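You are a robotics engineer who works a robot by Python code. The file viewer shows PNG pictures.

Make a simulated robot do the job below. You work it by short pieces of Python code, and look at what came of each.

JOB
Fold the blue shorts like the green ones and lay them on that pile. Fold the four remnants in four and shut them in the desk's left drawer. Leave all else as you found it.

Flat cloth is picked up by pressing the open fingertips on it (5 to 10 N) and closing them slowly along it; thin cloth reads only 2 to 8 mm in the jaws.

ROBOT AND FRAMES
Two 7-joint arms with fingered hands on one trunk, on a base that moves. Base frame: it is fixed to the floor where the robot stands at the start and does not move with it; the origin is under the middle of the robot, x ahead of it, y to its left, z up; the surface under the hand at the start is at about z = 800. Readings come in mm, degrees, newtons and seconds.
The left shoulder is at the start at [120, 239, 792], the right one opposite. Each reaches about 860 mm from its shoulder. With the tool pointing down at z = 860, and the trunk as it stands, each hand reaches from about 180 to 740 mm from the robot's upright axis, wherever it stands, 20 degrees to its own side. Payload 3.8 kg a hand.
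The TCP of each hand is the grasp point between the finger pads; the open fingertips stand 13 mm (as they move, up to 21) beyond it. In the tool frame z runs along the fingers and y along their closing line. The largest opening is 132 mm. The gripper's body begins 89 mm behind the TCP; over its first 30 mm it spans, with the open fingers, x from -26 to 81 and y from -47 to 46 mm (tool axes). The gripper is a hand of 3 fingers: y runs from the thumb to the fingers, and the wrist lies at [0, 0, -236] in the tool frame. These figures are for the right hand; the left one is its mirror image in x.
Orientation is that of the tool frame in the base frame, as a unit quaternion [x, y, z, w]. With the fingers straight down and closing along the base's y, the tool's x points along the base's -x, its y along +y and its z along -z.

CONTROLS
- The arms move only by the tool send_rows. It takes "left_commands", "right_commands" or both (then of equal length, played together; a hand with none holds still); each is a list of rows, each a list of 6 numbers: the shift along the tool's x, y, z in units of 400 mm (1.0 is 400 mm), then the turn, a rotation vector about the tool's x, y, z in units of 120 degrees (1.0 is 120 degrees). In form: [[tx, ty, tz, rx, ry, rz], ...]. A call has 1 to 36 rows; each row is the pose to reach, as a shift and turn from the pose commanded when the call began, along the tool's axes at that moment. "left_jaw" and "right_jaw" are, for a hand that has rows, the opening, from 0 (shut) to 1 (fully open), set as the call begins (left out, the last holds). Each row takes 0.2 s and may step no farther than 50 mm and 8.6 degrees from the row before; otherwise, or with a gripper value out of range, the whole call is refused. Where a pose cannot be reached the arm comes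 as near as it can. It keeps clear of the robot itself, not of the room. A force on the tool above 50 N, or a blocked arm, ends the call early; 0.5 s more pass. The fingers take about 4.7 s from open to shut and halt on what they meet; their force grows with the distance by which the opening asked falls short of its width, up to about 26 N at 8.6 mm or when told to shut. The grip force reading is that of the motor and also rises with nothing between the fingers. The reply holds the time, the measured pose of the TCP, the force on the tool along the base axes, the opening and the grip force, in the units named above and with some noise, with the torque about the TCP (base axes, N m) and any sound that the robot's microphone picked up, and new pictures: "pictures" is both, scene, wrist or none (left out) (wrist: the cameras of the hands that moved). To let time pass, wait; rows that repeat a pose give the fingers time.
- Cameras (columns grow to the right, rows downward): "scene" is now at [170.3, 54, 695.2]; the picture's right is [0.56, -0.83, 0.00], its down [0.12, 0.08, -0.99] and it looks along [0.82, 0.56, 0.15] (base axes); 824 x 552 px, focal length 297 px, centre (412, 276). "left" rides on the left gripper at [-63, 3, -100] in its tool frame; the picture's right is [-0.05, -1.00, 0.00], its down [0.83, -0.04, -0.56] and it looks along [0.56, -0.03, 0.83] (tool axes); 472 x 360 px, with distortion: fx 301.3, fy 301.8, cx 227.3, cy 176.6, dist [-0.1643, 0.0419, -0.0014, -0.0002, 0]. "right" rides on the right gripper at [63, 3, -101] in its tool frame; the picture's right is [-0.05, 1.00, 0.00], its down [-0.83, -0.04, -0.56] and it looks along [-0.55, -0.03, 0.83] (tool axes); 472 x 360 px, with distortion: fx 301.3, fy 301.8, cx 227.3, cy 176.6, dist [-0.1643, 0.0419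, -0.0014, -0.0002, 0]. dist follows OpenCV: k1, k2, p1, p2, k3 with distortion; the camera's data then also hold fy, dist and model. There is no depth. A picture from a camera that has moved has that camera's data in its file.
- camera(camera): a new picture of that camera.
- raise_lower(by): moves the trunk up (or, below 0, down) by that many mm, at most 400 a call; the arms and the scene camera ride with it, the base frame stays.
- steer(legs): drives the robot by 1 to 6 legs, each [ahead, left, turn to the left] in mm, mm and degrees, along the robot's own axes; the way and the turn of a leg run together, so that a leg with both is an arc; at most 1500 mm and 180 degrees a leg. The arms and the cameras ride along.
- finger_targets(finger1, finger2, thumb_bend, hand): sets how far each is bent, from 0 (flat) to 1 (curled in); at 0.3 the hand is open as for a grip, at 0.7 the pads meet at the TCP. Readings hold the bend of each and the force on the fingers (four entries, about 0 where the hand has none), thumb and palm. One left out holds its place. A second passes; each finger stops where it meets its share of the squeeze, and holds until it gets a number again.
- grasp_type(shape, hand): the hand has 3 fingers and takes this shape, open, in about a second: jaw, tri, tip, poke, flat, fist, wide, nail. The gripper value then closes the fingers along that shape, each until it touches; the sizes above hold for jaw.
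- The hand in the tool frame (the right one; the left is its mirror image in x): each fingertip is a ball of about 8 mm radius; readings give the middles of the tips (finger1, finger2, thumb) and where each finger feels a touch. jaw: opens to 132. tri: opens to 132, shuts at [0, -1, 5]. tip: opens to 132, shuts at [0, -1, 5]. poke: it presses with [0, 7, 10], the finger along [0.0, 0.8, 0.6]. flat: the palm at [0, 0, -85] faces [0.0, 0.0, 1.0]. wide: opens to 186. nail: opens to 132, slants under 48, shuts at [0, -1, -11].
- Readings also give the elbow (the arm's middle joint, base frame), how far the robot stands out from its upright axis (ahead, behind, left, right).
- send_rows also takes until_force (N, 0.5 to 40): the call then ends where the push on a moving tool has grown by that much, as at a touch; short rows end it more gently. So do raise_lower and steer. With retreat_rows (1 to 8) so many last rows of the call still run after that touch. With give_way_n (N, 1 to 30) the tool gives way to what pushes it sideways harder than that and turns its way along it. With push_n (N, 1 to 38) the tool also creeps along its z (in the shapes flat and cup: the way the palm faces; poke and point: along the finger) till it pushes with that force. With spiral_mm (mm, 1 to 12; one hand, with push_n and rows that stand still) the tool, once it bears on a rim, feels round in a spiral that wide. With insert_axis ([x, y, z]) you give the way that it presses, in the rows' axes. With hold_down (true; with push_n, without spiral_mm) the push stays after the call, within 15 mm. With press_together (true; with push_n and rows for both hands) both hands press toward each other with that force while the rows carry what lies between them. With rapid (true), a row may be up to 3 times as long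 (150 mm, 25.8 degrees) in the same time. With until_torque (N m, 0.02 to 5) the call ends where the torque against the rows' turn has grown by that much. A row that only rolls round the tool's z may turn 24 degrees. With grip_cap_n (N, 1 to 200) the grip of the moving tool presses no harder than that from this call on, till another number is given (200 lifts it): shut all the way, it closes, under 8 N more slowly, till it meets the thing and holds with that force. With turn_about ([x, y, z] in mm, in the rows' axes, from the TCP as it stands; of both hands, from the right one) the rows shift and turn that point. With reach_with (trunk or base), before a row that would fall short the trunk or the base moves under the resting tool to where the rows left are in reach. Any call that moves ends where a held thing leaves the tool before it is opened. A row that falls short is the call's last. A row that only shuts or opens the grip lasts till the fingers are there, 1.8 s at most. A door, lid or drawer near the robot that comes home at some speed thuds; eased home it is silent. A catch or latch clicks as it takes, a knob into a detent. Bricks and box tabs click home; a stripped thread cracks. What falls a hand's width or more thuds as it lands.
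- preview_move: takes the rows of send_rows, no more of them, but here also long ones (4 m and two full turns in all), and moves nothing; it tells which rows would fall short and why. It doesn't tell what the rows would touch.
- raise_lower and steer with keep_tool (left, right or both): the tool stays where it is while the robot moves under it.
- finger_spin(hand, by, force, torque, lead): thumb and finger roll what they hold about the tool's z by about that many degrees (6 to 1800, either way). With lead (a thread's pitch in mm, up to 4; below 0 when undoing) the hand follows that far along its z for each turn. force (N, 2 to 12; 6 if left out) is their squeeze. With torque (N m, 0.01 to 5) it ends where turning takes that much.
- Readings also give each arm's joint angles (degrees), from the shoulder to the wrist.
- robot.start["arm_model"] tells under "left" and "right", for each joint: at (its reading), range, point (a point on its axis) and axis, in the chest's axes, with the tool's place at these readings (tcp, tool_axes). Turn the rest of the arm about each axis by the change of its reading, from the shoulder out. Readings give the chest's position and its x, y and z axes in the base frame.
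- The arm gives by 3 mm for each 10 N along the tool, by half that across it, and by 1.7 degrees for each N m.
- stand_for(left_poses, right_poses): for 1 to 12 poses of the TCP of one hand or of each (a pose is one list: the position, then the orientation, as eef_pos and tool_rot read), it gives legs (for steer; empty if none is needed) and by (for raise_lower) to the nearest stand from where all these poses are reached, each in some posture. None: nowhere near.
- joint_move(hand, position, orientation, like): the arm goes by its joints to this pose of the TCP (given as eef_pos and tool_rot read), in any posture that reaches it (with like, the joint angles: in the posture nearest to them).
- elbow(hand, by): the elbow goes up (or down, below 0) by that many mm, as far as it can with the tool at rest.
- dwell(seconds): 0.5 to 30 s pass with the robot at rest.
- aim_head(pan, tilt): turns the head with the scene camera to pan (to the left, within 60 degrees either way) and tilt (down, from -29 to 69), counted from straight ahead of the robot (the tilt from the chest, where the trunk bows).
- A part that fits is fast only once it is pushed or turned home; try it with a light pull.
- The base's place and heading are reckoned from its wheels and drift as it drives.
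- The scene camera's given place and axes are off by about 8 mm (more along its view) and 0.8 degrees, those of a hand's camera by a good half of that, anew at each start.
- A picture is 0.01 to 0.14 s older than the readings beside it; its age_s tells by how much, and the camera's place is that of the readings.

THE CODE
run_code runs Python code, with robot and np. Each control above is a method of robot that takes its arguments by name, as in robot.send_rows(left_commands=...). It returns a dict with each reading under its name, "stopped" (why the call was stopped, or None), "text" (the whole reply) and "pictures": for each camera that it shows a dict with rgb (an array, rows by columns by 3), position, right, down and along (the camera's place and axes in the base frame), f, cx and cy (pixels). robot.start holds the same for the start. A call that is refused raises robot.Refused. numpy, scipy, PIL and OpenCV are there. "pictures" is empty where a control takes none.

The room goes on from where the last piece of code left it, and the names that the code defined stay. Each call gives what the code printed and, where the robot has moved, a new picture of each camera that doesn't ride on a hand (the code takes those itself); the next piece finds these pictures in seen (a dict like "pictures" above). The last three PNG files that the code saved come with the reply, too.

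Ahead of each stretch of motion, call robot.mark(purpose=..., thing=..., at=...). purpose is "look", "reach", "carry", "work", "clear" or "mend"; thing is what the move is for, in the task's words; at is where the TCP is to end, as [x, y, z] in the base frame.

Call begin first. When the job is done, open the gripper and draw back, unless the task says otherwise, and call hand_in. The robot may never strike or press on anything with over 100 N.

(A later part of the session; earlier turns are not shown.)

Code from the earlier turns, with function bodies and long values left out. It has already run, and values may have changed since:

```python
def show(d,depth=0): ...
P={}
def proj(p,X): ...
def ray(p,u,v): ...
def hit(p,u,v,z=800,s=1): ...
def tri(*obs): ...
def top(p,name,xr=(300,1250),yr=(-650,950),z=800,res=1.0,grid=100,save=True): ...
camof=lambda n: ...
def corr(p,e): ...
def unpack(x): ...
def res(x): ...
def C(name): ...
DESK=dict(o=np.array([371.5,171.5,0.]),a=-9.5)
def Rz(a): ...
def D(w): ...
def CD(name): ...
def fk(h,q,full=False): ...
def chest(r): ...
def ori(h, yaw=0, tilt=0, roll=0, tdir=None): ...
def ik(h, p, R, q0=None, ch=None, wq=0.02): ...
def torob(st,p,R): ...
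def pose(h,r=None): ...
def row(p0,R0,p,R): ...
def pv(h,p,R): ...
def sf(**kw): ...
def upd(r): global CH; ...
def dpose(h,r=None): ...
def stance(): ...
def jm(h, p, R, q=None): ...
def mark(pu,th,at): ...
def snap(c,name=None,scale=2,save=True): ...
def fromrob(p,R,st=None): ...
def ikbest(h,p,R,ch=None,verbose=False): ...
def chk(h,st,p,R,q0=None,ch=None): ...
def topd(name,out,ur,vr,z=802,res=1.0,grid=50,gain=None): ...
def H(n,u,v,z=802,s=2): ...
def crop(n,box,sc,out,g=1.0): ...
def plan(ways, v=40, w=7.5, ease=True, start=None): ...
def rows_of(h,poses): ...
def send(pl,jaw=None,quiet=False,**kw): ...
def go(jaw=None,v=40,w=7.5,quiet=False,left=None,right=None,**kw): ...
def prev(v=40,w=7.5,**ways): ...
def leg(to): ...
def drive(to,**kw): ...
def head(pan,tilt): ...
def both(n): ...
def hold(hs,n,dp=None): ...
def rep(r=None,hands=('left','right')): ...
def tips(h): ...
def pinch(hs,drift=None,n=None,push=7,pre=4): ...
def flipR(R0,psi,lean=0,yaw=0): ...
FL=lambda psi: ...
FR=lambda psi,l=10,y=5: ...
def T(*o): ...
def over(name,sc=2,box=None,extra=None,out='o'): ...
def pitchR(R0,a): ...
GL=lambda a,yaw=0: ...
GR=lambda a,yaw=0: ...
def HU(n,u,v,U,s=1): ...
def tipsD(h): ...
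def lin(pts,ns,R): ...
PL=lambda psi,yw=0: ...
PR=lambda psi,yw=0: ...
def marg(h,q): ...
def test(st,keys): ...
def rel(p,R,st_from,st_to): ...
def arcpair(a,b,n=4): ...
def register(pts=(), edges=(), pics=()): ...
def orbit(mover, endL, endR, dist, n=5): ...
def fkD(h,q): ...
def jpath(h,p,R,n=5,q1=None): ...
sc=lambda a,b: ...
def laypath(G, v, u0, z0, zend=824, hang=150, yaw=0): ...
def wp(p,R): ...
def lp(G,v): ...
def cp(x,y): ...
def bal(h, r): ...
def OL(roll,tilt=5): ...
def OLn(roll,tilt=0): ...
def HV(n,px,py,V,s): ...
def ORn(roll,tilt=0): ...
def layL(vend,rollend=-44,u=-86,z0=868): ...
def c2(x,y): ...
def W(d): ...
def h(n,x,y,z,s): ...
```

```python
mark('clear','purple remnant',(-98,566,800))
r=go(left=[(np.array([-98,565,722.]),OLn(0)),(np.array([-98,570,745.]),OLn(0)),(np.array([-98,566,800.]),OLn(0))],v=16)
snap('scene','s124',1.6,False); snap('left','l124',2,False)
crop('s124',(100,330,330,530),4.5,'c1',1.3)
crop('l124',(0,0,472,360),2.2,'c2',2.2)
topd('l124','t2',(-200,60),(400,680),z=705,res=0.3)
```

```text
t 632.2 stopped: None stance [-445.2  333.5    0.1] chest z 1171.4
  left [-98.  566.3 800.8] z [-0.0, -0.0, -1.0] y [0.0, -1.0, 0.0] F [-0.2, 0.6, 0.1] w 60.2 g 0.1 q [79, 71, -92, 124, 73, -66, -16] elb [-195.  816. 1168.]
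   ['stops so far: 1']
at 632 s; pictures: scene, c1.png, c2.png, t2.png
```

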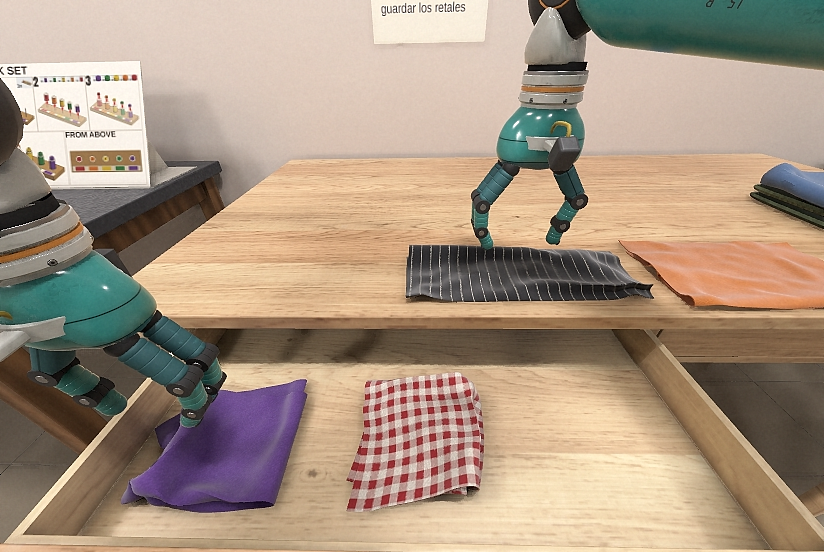

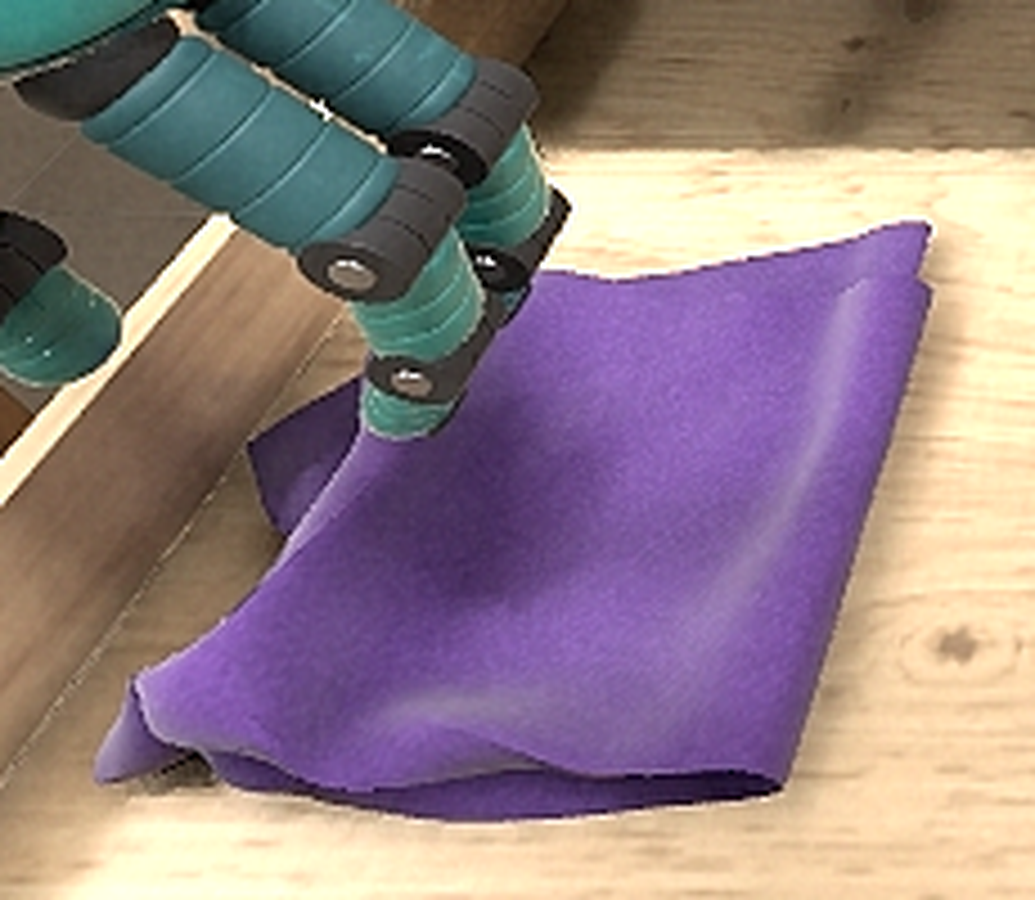

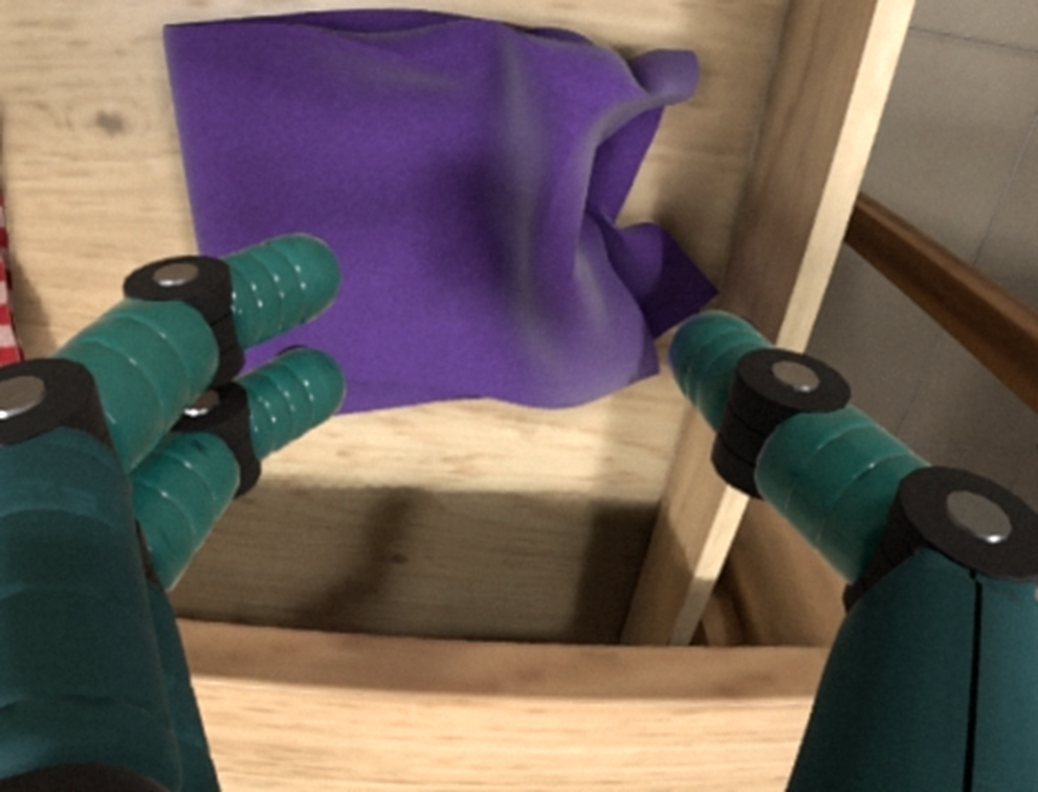

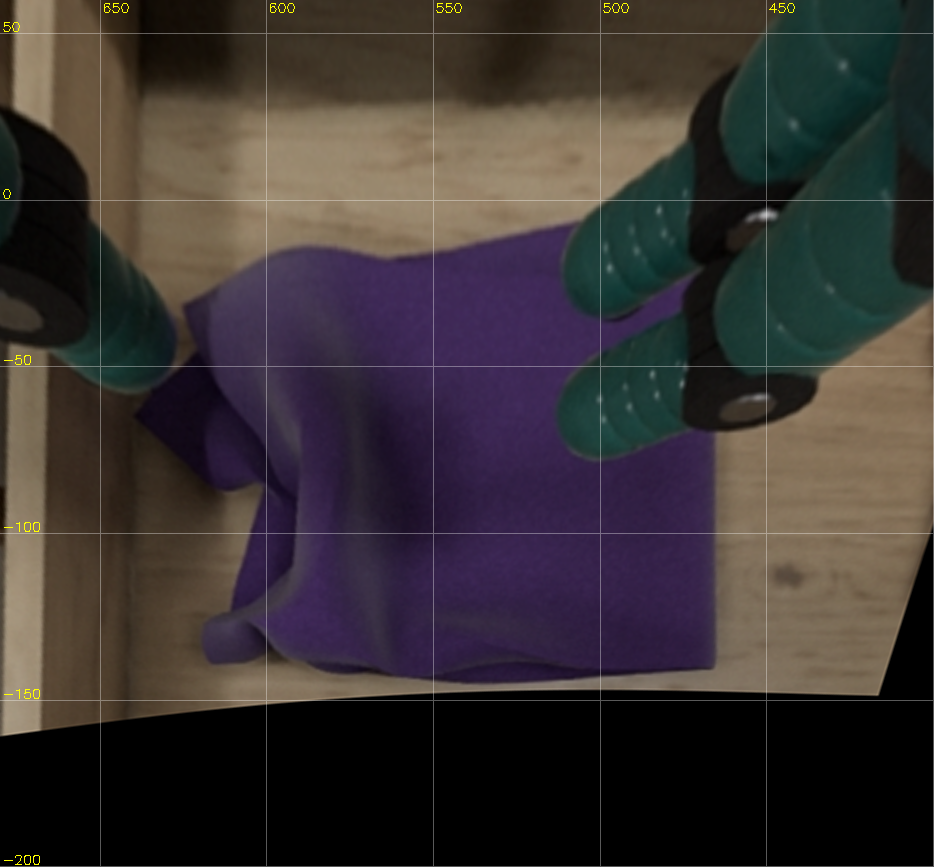

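```python
mark('mend','purple remnant',(-92,546,713))
r=go(left=[(np.array([-92,538,760.]),OLn(0)),(np.array([-92,538,719.]),OLn(0))],jaw=dict(left=22),v=12,quiet=True)
r=send(hold(['left'],4),push_n=5); print(tipsD('left'))
r=send(hold(['left'],16,dict(left=[0,8,0])),jaw=dict(left=104),push_n=5)
print(tipsD('left'))
snap('scene','s125',1.6,False); snap('left','l125',2,False)
crop('s125',(100,330,330,530),4.5,'c1',1.3)
crop('l125',(0,0,472,360),2.2,'c2',2.2)
```

```text
t 635.4 stopped: None stance [-445.2  333.5    0.1] chest z 1171.4
  left [-91.7 537.6 712.5] z [0.0, 0.0, -1.0] y [0.0, -1.0, -0.0] F [0.0, 0.9, 2.5] w 22.4 g 0.0 q [72, 58, -95, 113, 64, -61, -12] elb [-171.  780. 1106.]
   ['stops so far: 1']
[[-104.4  518.6  707.9]
 [ -80.   518.6  708. ]
 [ -91.   557.4  708.4]]
t 639.9 stopped: None stance [-445.2  333.5    0.1] chest z 1171.4
  left [-91.4 544.2 709.4] z [0.0, 0.0, -1.0] y [0.0, -1.0, -0.0] F [0.1, -1.3, 4.8] w 104.4 g 0.0 q [72, 59, -95, 113, 63, -60, -13] elb [-173.  784. 1105.]
   ['stops so far: 1']
[[-103.4  484.4  703.4]
 [ -78.6  483.6  705.1]
 [ -91.1  604.8  705.1]]
at 640 s; pictures: scene, c1.png, c2.png
```

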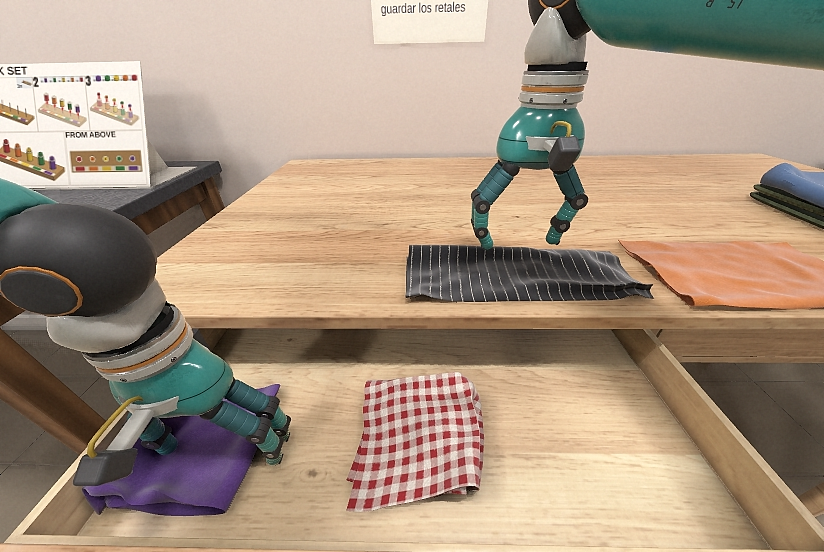

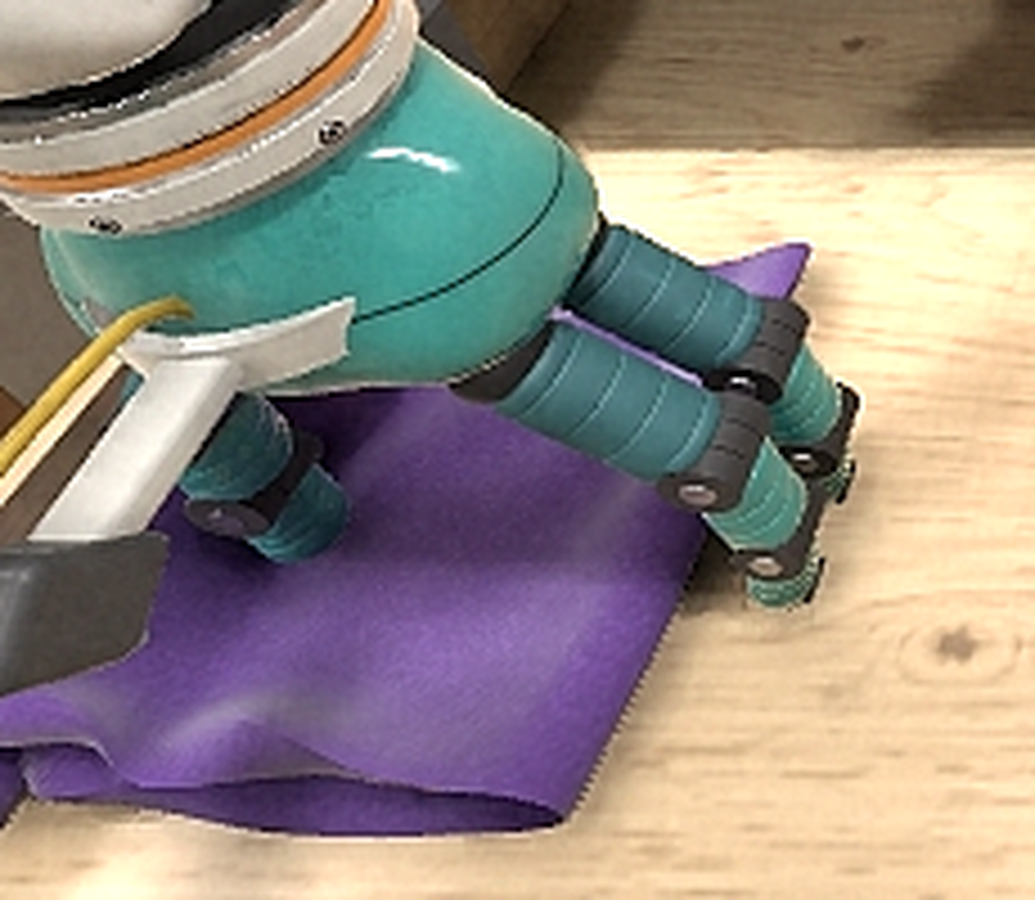

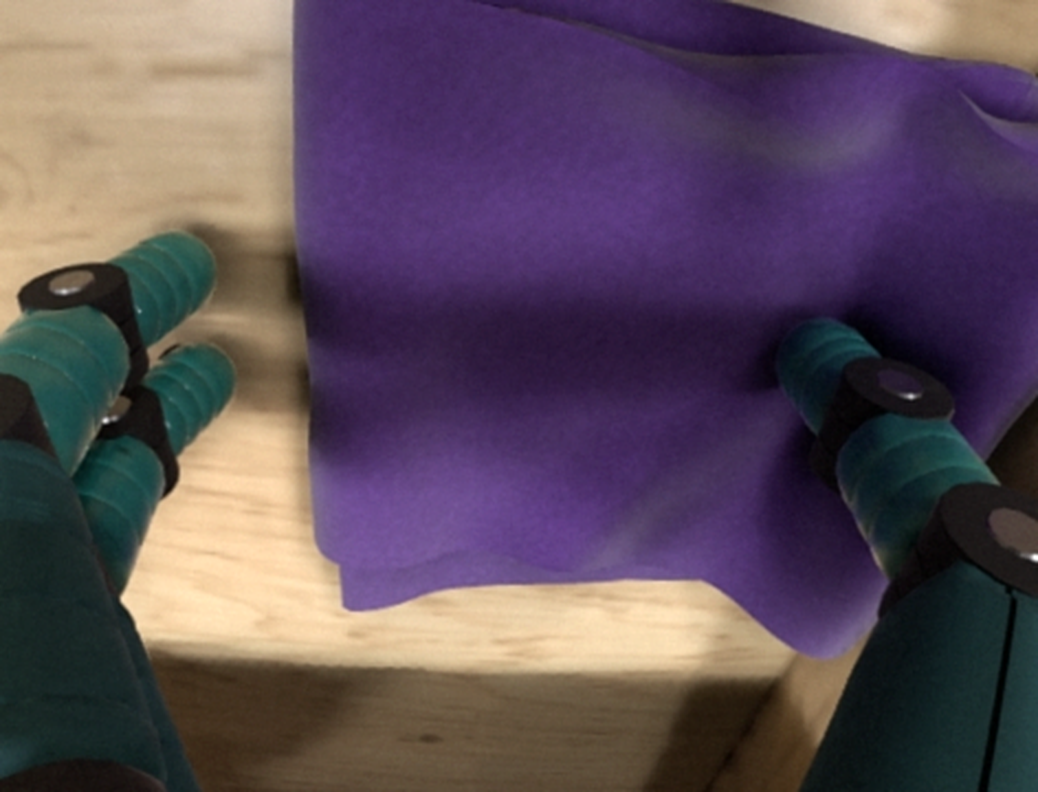

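```python
mark('mend','purple remnant',(-86,482,710))
r=send(hold(['left'],12,dict(left=[5,-62,0])),push_n=4)
print(tipsD('left'))
snap('scene','s126',1.6,False); snap('left','l126',2,False)
crop('s126',(70,330,370,530),3.5,'c1',1.3)
crop('l126',(0,0,472,360),2.2,'c2',2.2)
```

```text
t 642.7 stopped: None stance [-445.2  333.5    0.1] chest z 1171.4
  left [-87.1 484.5 709.7] z [0.0, 0.0, -1.0] y [0.01, -1.0, -0.0] F [0.1, 1.5, 3.2] w 104.0 g 0.1 q [73, 50, -93, 110, 64, -65, -7] elb [-148.  741. 1086.]
   ['stops so far: 1']
[[-98.9 424.7 703.5]
 [-74.1 424.  705.2]
 [-87.1 545.2 705.7]]
at 643 s; pictures: scene, c1.png, c2.png
```

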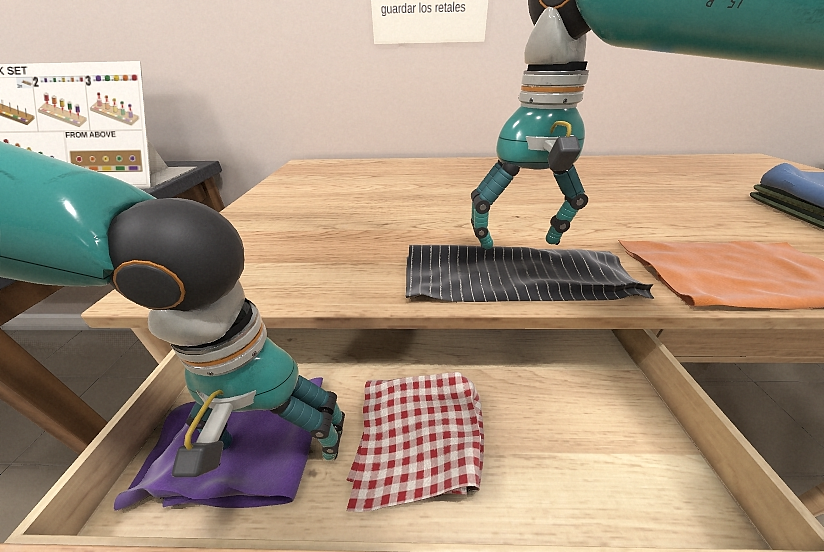

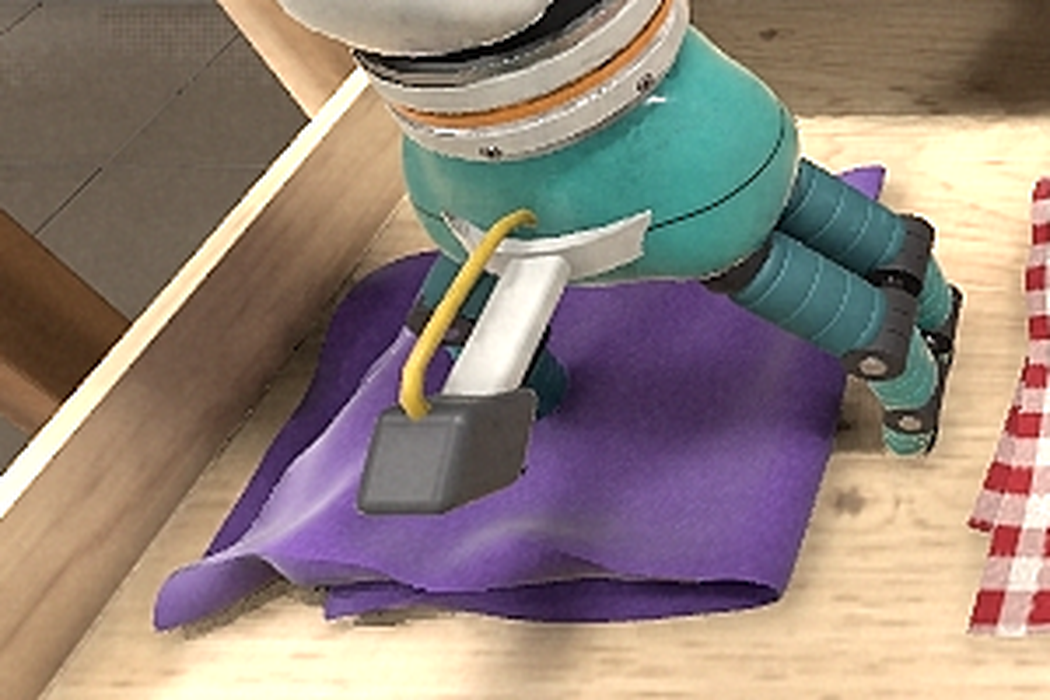

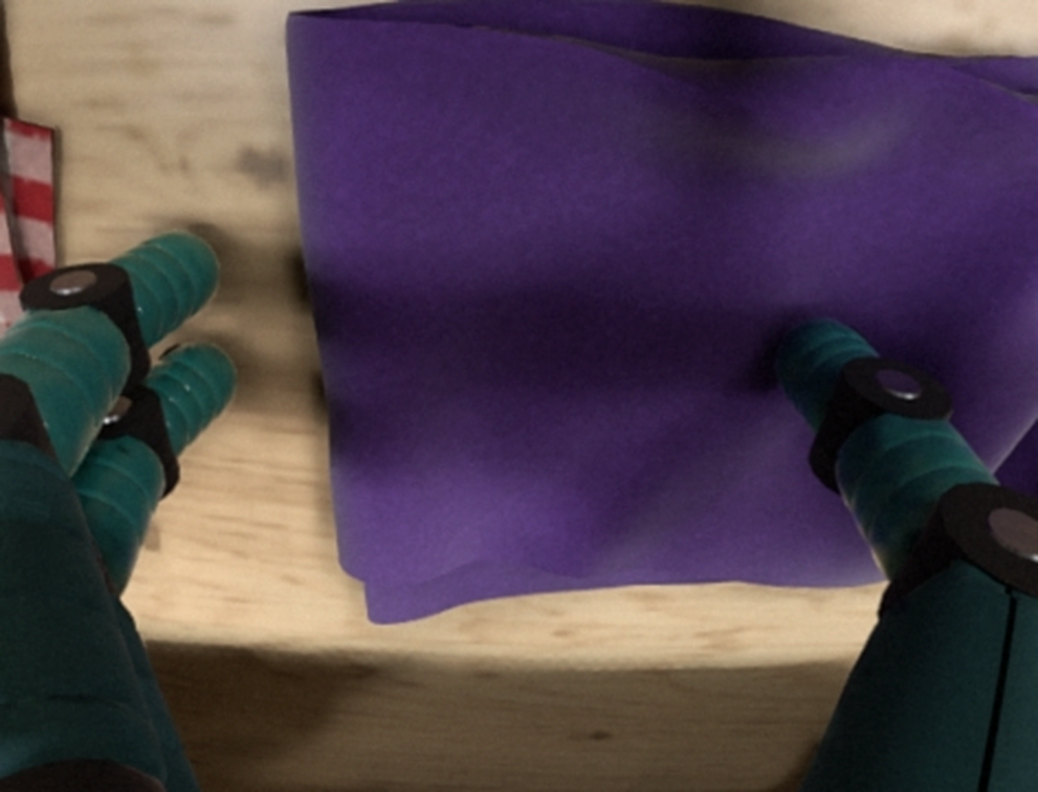

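```python
mark('clear','purple remnant',(-110,560,880))
r=go(left=[(np.array([-87,485,740.]),OLn(0)),(np.array([-95,505,810.]),OLn(0)),(np.array([-110,560,880.]),OLn(0))],v=30)
snap('scene','s127',1.6,False); snap('left','l127',2,False); snap('right','r127',2,True)
topd('l127','t2',(-200,60),(240,680),z=705,res=0.4)
topd('r127','t3',(0,240),(0,400),z=806,res=0.4)
```

```text
t 644.8 stopped: None stance [-445.2  333.5    0.1] chest z 1170.3
  left [-109.1  560.5  879. ] z [0.0, -0.01, -1.0] y [-0.01, -1.0, 0.01] F [0.0, 0.3, 0.0] w 104.0 g 0.1 q [85, 77, -85, 132, 83, -72, -15] elb [-210.  828. 1207.]
   ['stops so far: 1']
at 645 s; pictures: scene, r127.png, t2.png, t3.png
```

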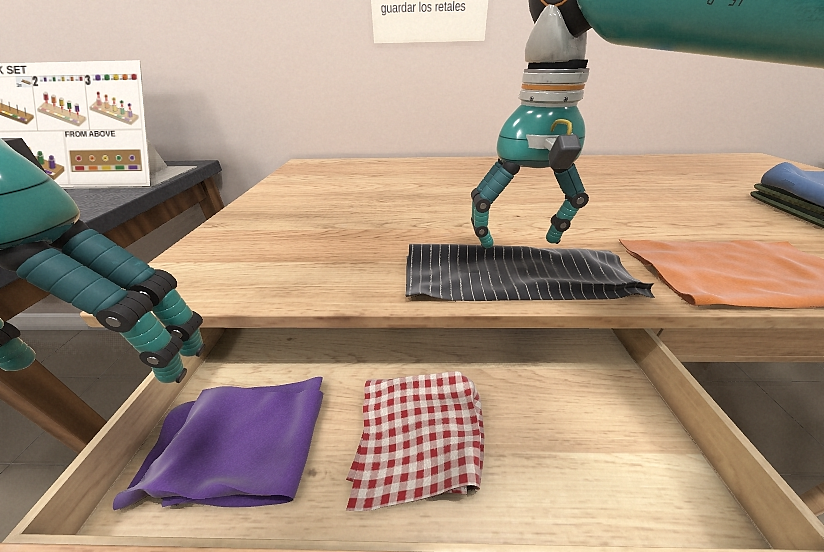

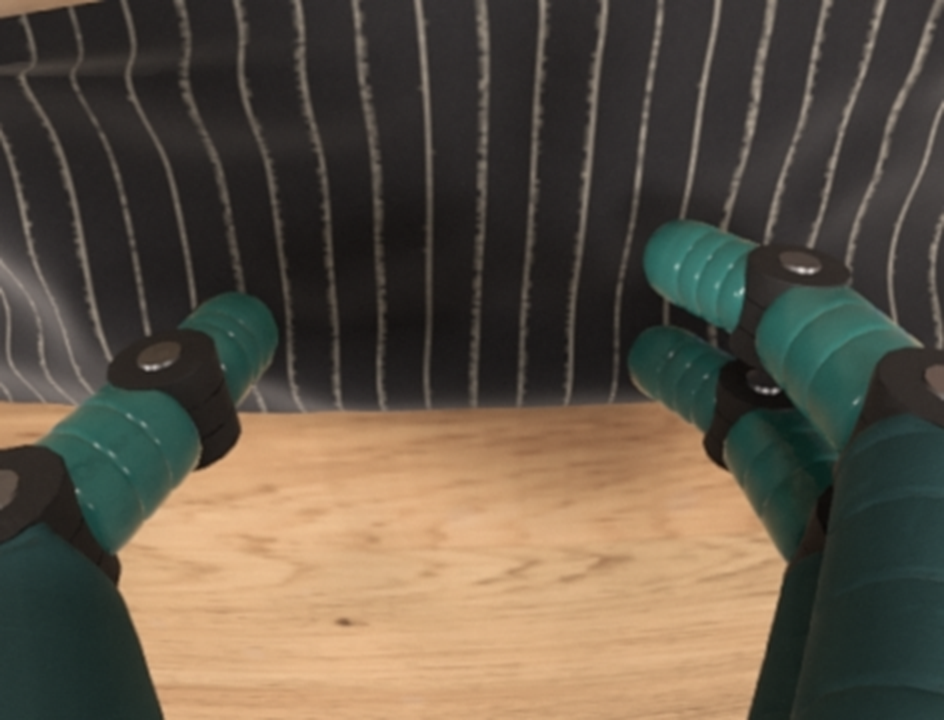

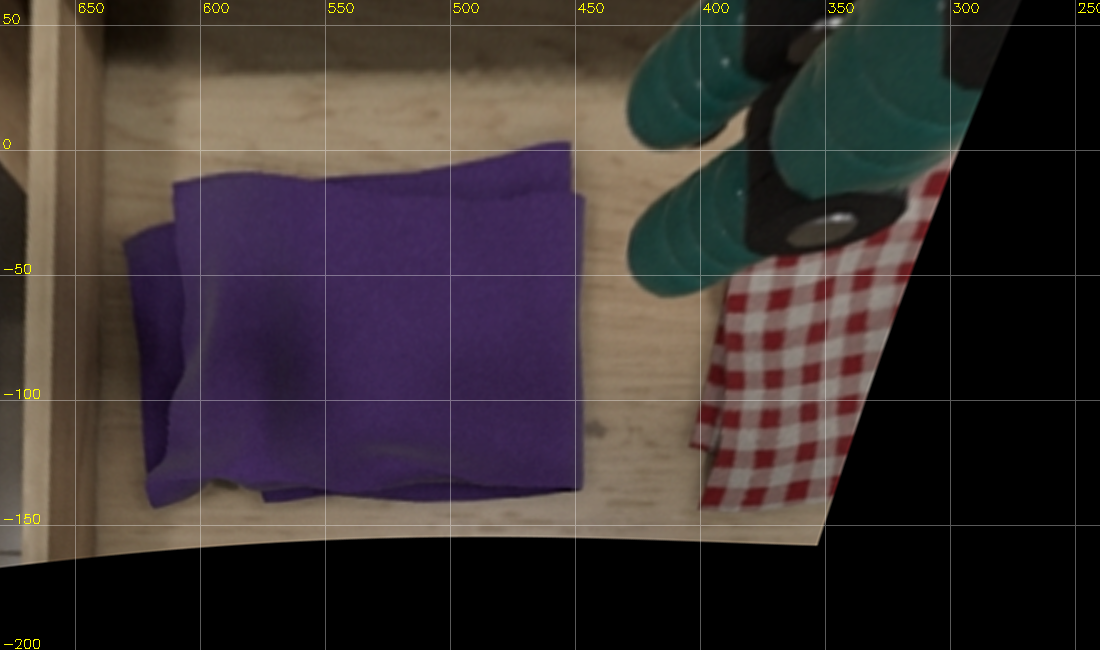

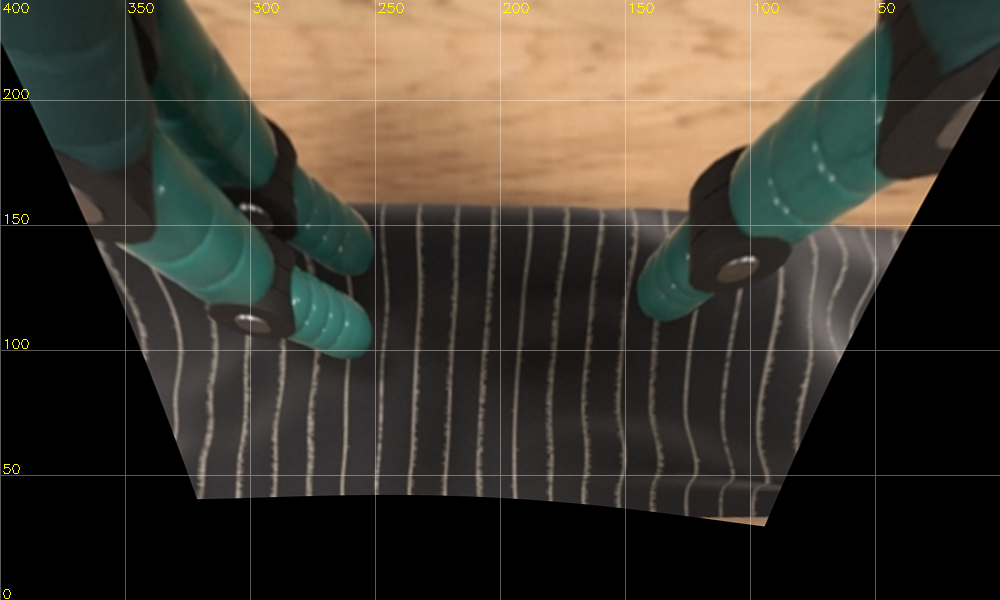

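```python
crop('s127',(395,215,665,315),4.5,'c1',1.8)
topd('s127','t1',(0,220),(0,400),z=806,res=0.33)
```

```text
at 645 s; pictures: c1.png, t1.png
```

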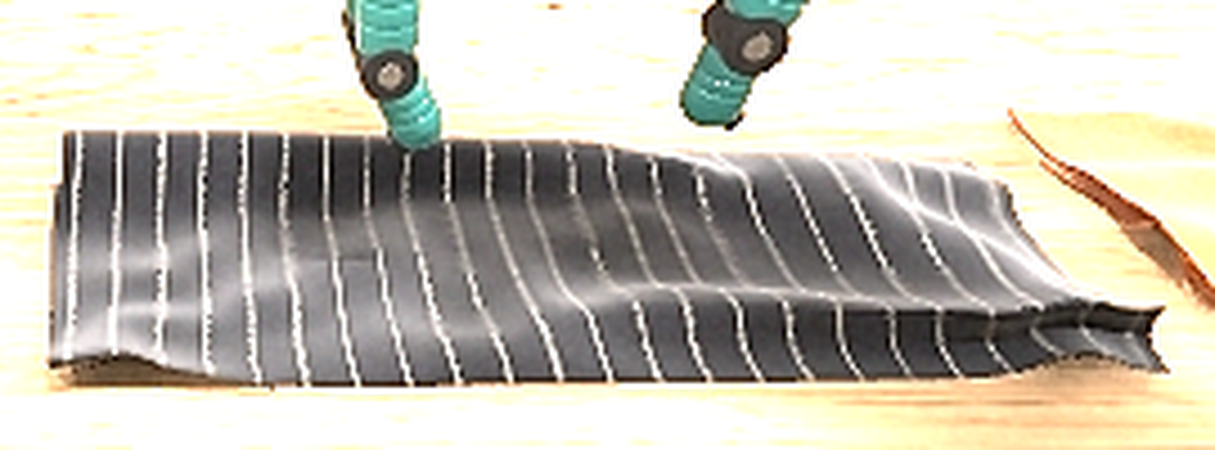

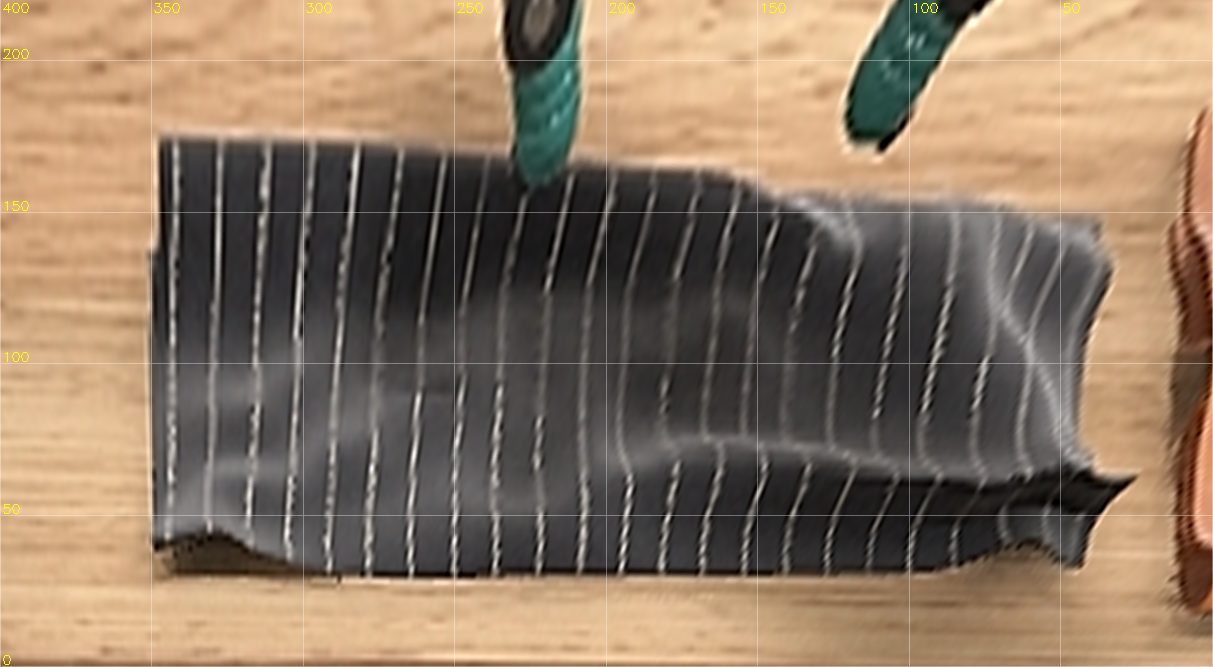

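```python
mark('reach','grey striped remnant',(95,193,812))
r=go(right=[(np.array([95,193,817.]),ORn(0))],v=16,quiet=True)
r=send(hold(['right'],4),push_n=8); print(tipsD('right'))
snap('right','r128a',2,False)
mark('work','grey striped remnant',(95,179,812))
r=send(hold(['right'],5,dict(right=[0,-14,0])),jaw=dict(right=48),push_n=8); print(tipsD('right'))
snap('scene','s128',1.6,False); snap('right','r128',2,False)
crop('s128',(395,195,665,315),4.5,'c1',1.8)
crop('r128a',(0,0,472,360),2,'c3',1.5)
crop('r128',(0,0,472,360),2,'c2',1.5)
```

```text
t 647.0 stopped: None stance [-445.2  333.5    0.1] chest z 1170.5
  right [ 95.4 193.6 813. ] z [-0.0, 0.01, -1.0] y [0.0, 1.0, 0.01] F [-2.0, -1.0, 9.5] w 71.4 g 0.1 q [68, 35, -51, 75, -116, 93, 136] elb [-128.   -5. 1046.]
   ['stops so far: 1']
[[ 83.9 236.5 808.1]
 [107.3 236.9 808.8]
 [ 95.9 148.3 808.7]]
t 648.5 stopped: None stance [-445.2  333.5    0.1] chest z 1170.6
  right [ 95.2 180.7 811.1] z [-0.0, 0.01, -1.0] y [0.0, 1.0, 0.01] F [-1.1, 2.1, 11.1] w 21.8 g 1.6 q [68, 36, -51, 75, -116, 92, 136] elb [-132.  -15. 1046.]
   ['stops so far: 1']
[[ 83.3 195.8 808.5]
 [106.9 195.5 808.2]
 [ 96.  167.  809.1]]
at 649 s; pictures: scene, c1.png, c3.png, c2.png
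```

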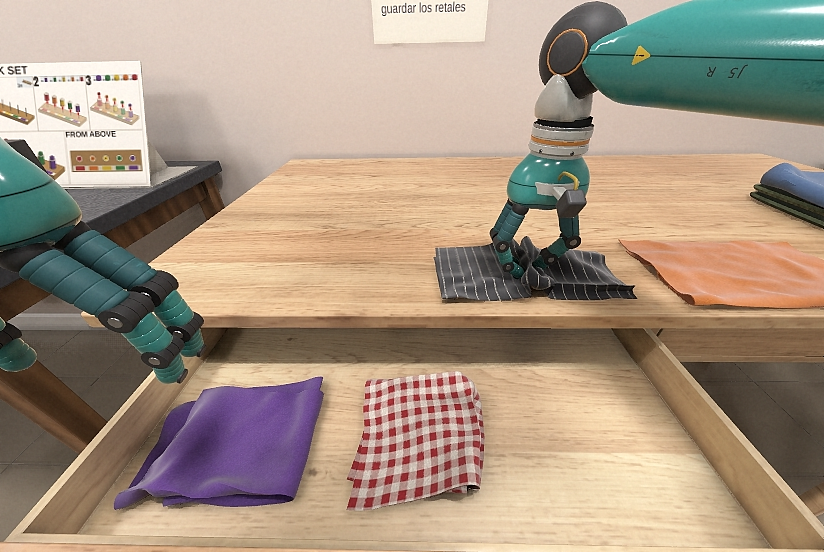

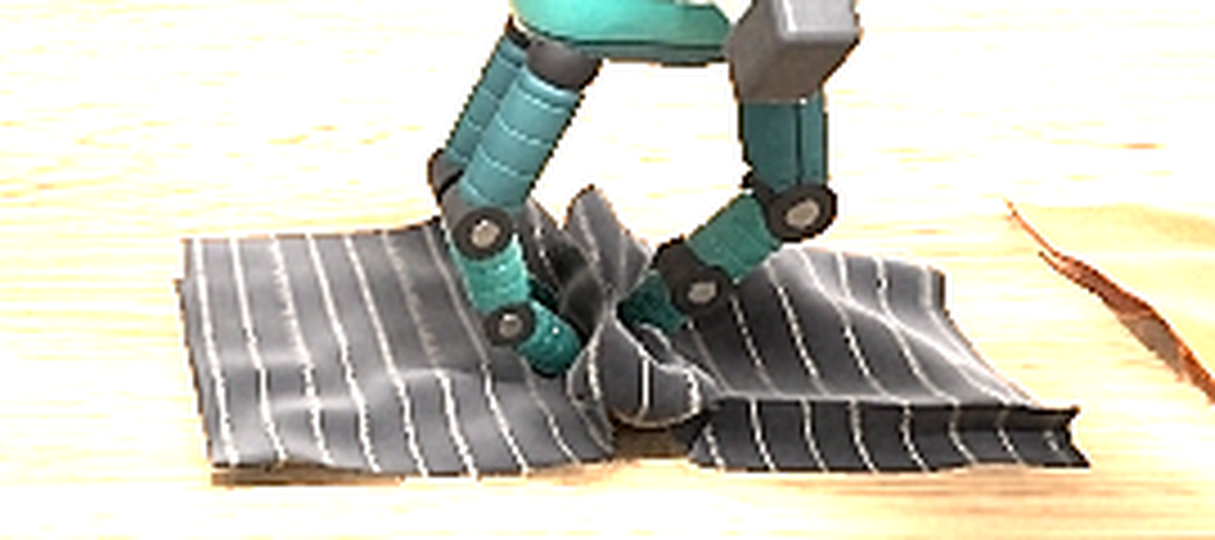

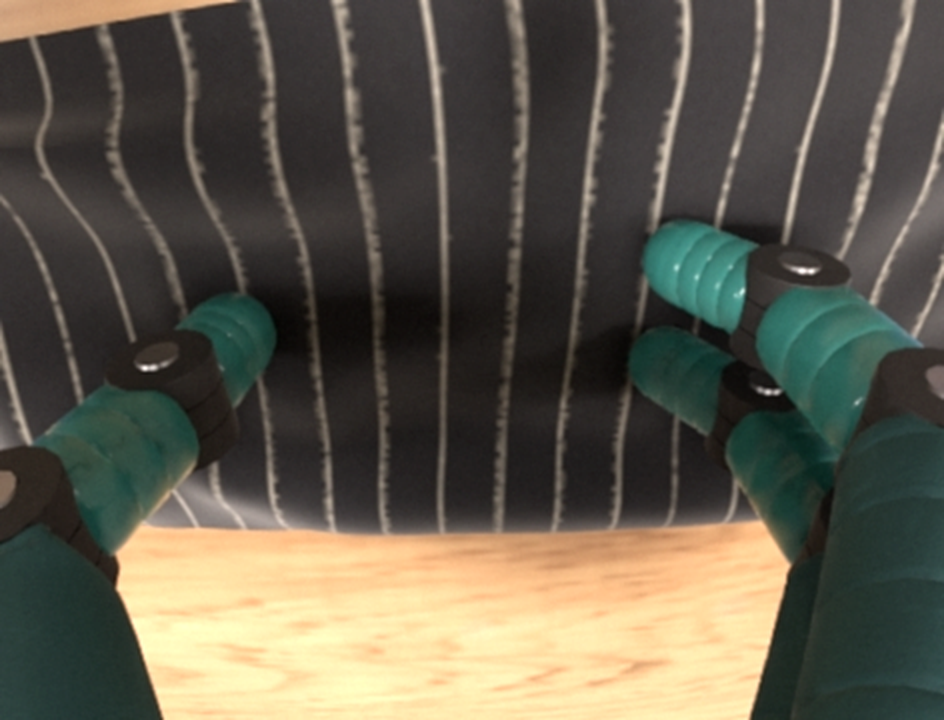

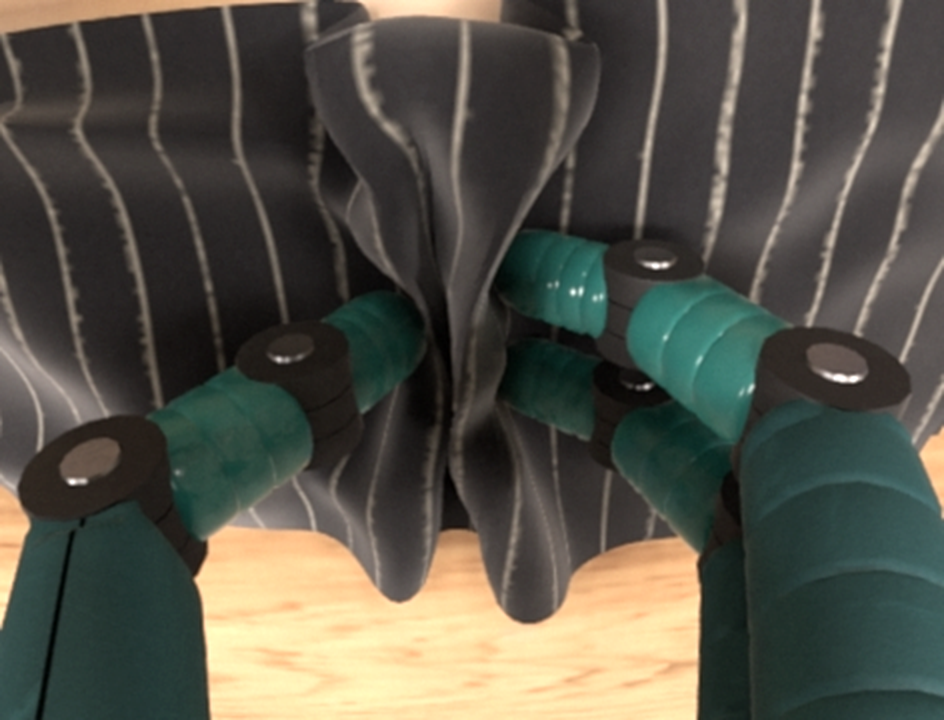

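```python
r=send(hold(['right'],5),jaw=dict(right=0),push_n=7); print(tipsD('right'))
p0=dpose('right')[0]
mark('carry','grey striped remnant',(70,181,985))
r=go(right=[(p0+[0,0,25],ORn(0))],v=10,quiet=True)
r=go(right=[(np.array([93,181,900.]),ORn(0)),(np.array([70,181,985.]),ORn(0))],v=22)
print(tipsD('right'))
snap('scene','s129',1.6,False); snap('right','r129',2,False)
crop('s129',(420,90,660,330),4,'c1',1.8)
crop('r129',(0,0,472,360),2,'c2',1.5)
```

```text
t 650.3 stopped: None stance [-445.1  333.5    0.1] chest z 1170.4
  right [ 95.4 180.  811.2] z [-0.0, 0.0, -1.0] y [0.0, 1.0, 0.0] F [0.3, 1.2, 8.5] w 13.3 g 26.3 q [68, 36, -51, 76, -116, 93, 136] elb [-131.  -15. 1046.]
   ['stops so far: 1']
[[ 82.7 190.1 808.4]
 [107.3 188.2 807.9]
 [ 95.1 169.8 809.9]]
t 654.1 stopped: None stance [-445.2  333.5    0.1] chest z 1170.7
  right [ 69.8 181.6 985.1] z [-0.0, -0.0, -1.0] y [-0.0, 1.0, -0.0] F [-0.3, 0.1, -0.2] w 10.5 g 26.1 q [87, 50, -58, 89, -93, 100, 146] elb [-116.  -47. 1170.]
   ['stops so far: 1']
[[ 57.4 191.1 982.3]
 [ 81.6 189.8 981.7]
 [ 70.4 173.3 984.5]]
at 655 s; pictures: scene, c1.png, c2.png
```

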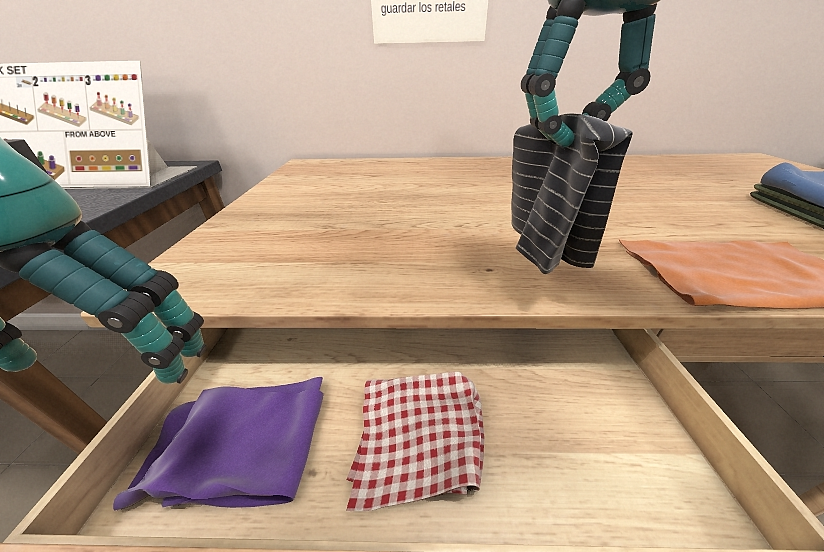

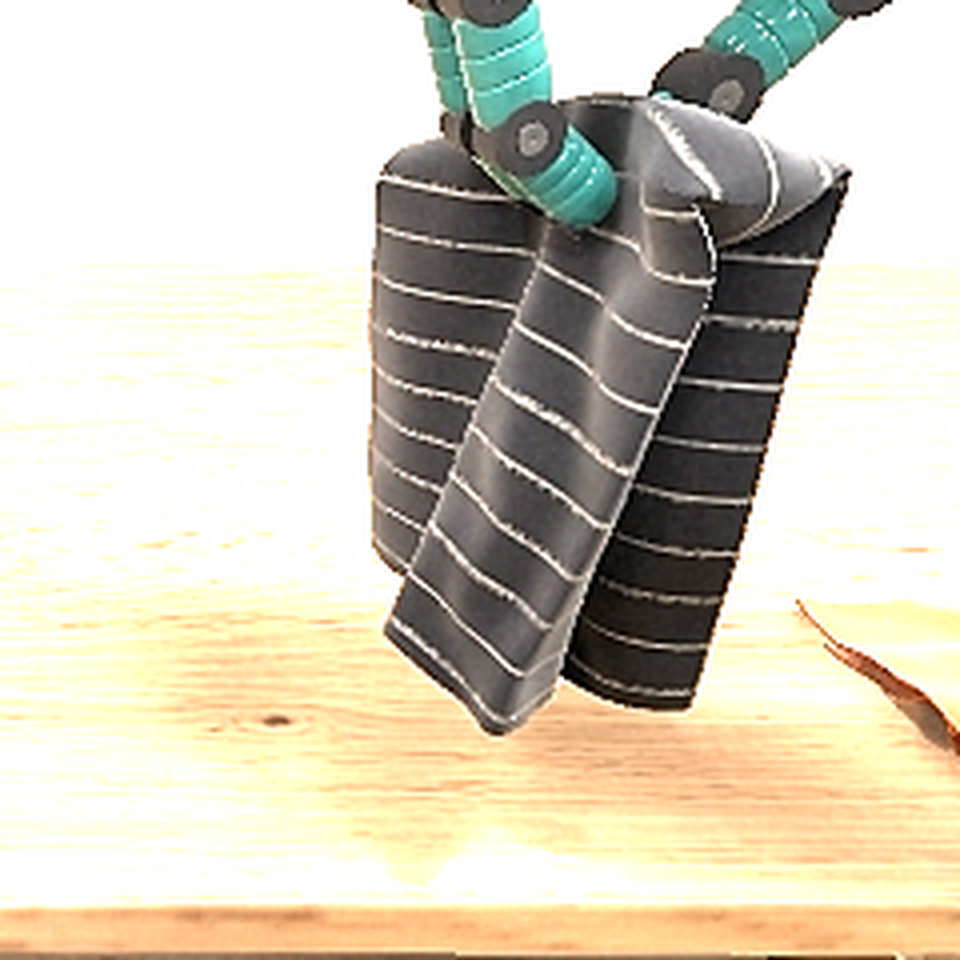

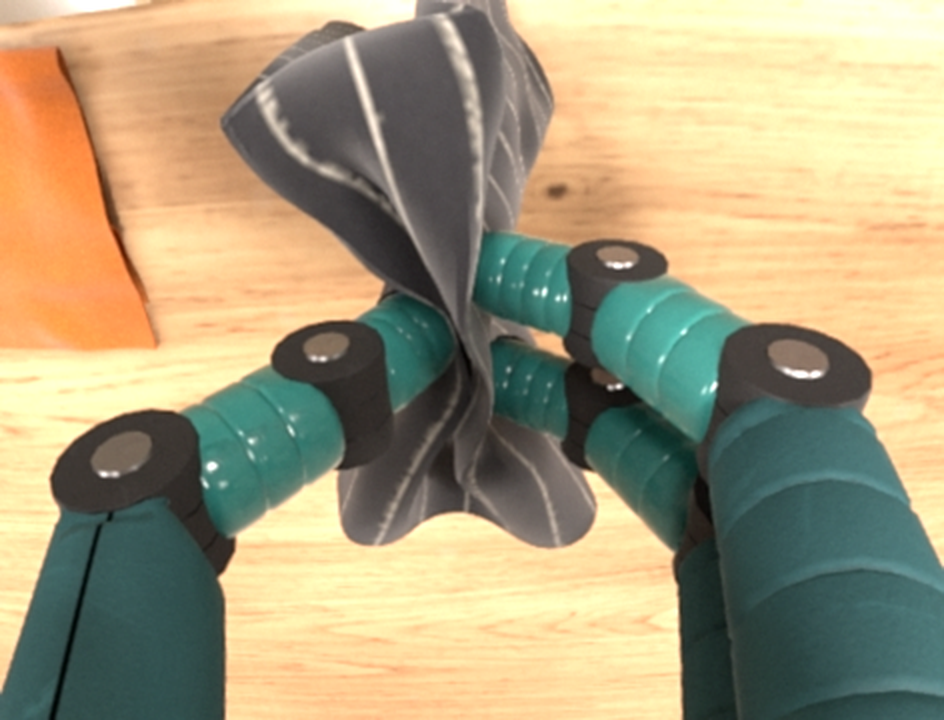

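```python
for (x,y,u) in [(500,735,15),(500,735,30),(690,710,25),(690,710,40),(372,545,120),(385,630,45),(850,172,25)]:
    print(x,y,u,np.round(HU('s129',420+x/4,90+y/4,u,1)))
way=[(np.array([-20,150,990.]),ORn(0)),(np.array([-84,112,940.]),ORn(0)),(np.array([-86,108,838.]),ORn(0)),(np.array([-86,150,815.]),ORn(10)),(np.array([-86,195,780.]),ORn(24)),(np.array([-86,232,724.]),ORn(38)),(np.array([-86,262,760.]),ORn(38))]
o=prev(right=way); print(o['text'][:600])
```

```text
500 735 15 [ 15. 195. 856.]
500 735 30 [ 30. 187. 845.]
690 710 25 [ 25. 139. 857.]
690 710 40 [ 40. 128. 847.]
372 545 120 [120. 203. 862.]
385 630 45 [ 45. 221. 872.]
850 172 25 [ 25. 151. 994.]
15 rows: ['right hand would fall short: row 14, 15 (row 14: joint 6, 7 at its end (1 is at the shoulder); short by 29.0 mm and 1.0 degrees; another posture of the arm reaches the last pose; with reach_with the robot looks for a place from which the rows are in reach)']
right hand would fall short: row 14, 15 (row 14: joint 6, 7 at its end (1 is at the shoulder); short by 29.0 mm and 1.0 degrees; another posture of the arm reaches the last pose; with reach_with the robot looks for a place from which the rows are in reach)
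right fingertips at the last pose, as now bent (base frame): [[319.0, 446.0, 752.0], [342.0, 442.0, 752.0], [329.0, 432.0, 764.0]]
at 656 s; pictures: scene
```

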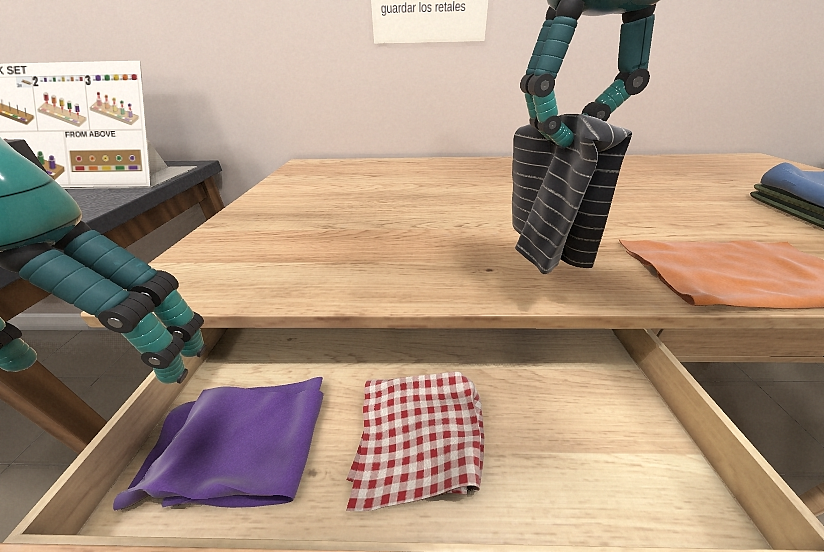

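```python
for endroll,wd in [(36,(258,775,20)),(30,(255,775,15)),(30,(250,770,25))]:
    way=[(np.array([-20,150,990.]),ORn(0)),(np.array([-84,112,940.]),ORn(0)),(np.array([-86,108,838.]),ORn(0)),(np.array([-86,150,815.]),ORn(10)),(np.array([-86,195,780.]),ORn(22)),(np.array([-86,232,722.]),ORn(endroll)),(np.array([-86,wd[0],wd[1]]),ORn(wd[2]))]
    o=prev(right=way,v=30)
mark('carry','grey striped remnant',(-86,112,865))
r=go(right=[(np.array([-20,150,985.]),ORn(0)),(np.array([-82,116,940.]),ORn(0)),(np.array([-86,112,865.]),ORn(0))],v=28)
snap('scene','s130',1.6,False); snap('right','r130',2,False)
crop('s130',(520,220,820,552),3,'c1',1.5)
crop('r130',(0,0,472,360),2,'c2',1.5)
```

```text
20 rows: ['every row is in reach']
20 rows: ['every row is in reach']
19 rows: ['every row is in reach']
t 658.6 stopped: None stance [-445.2  333.5    0.1] chest z 1170.8
  right [-85.9 112.7 864.1] z [-0.0, 0.01, -1.0] y [-0.01, 1.0, 0.01] F [-0.2, 0.2, -0.6] w 10.2 g 25.6 q [62, 69, -57, 127, -103, 88, 160] elb [-215. -158. 1118.]
   ['stops so far: 1']
at 659 s; pictures: scene, c1.png, c2.png
```

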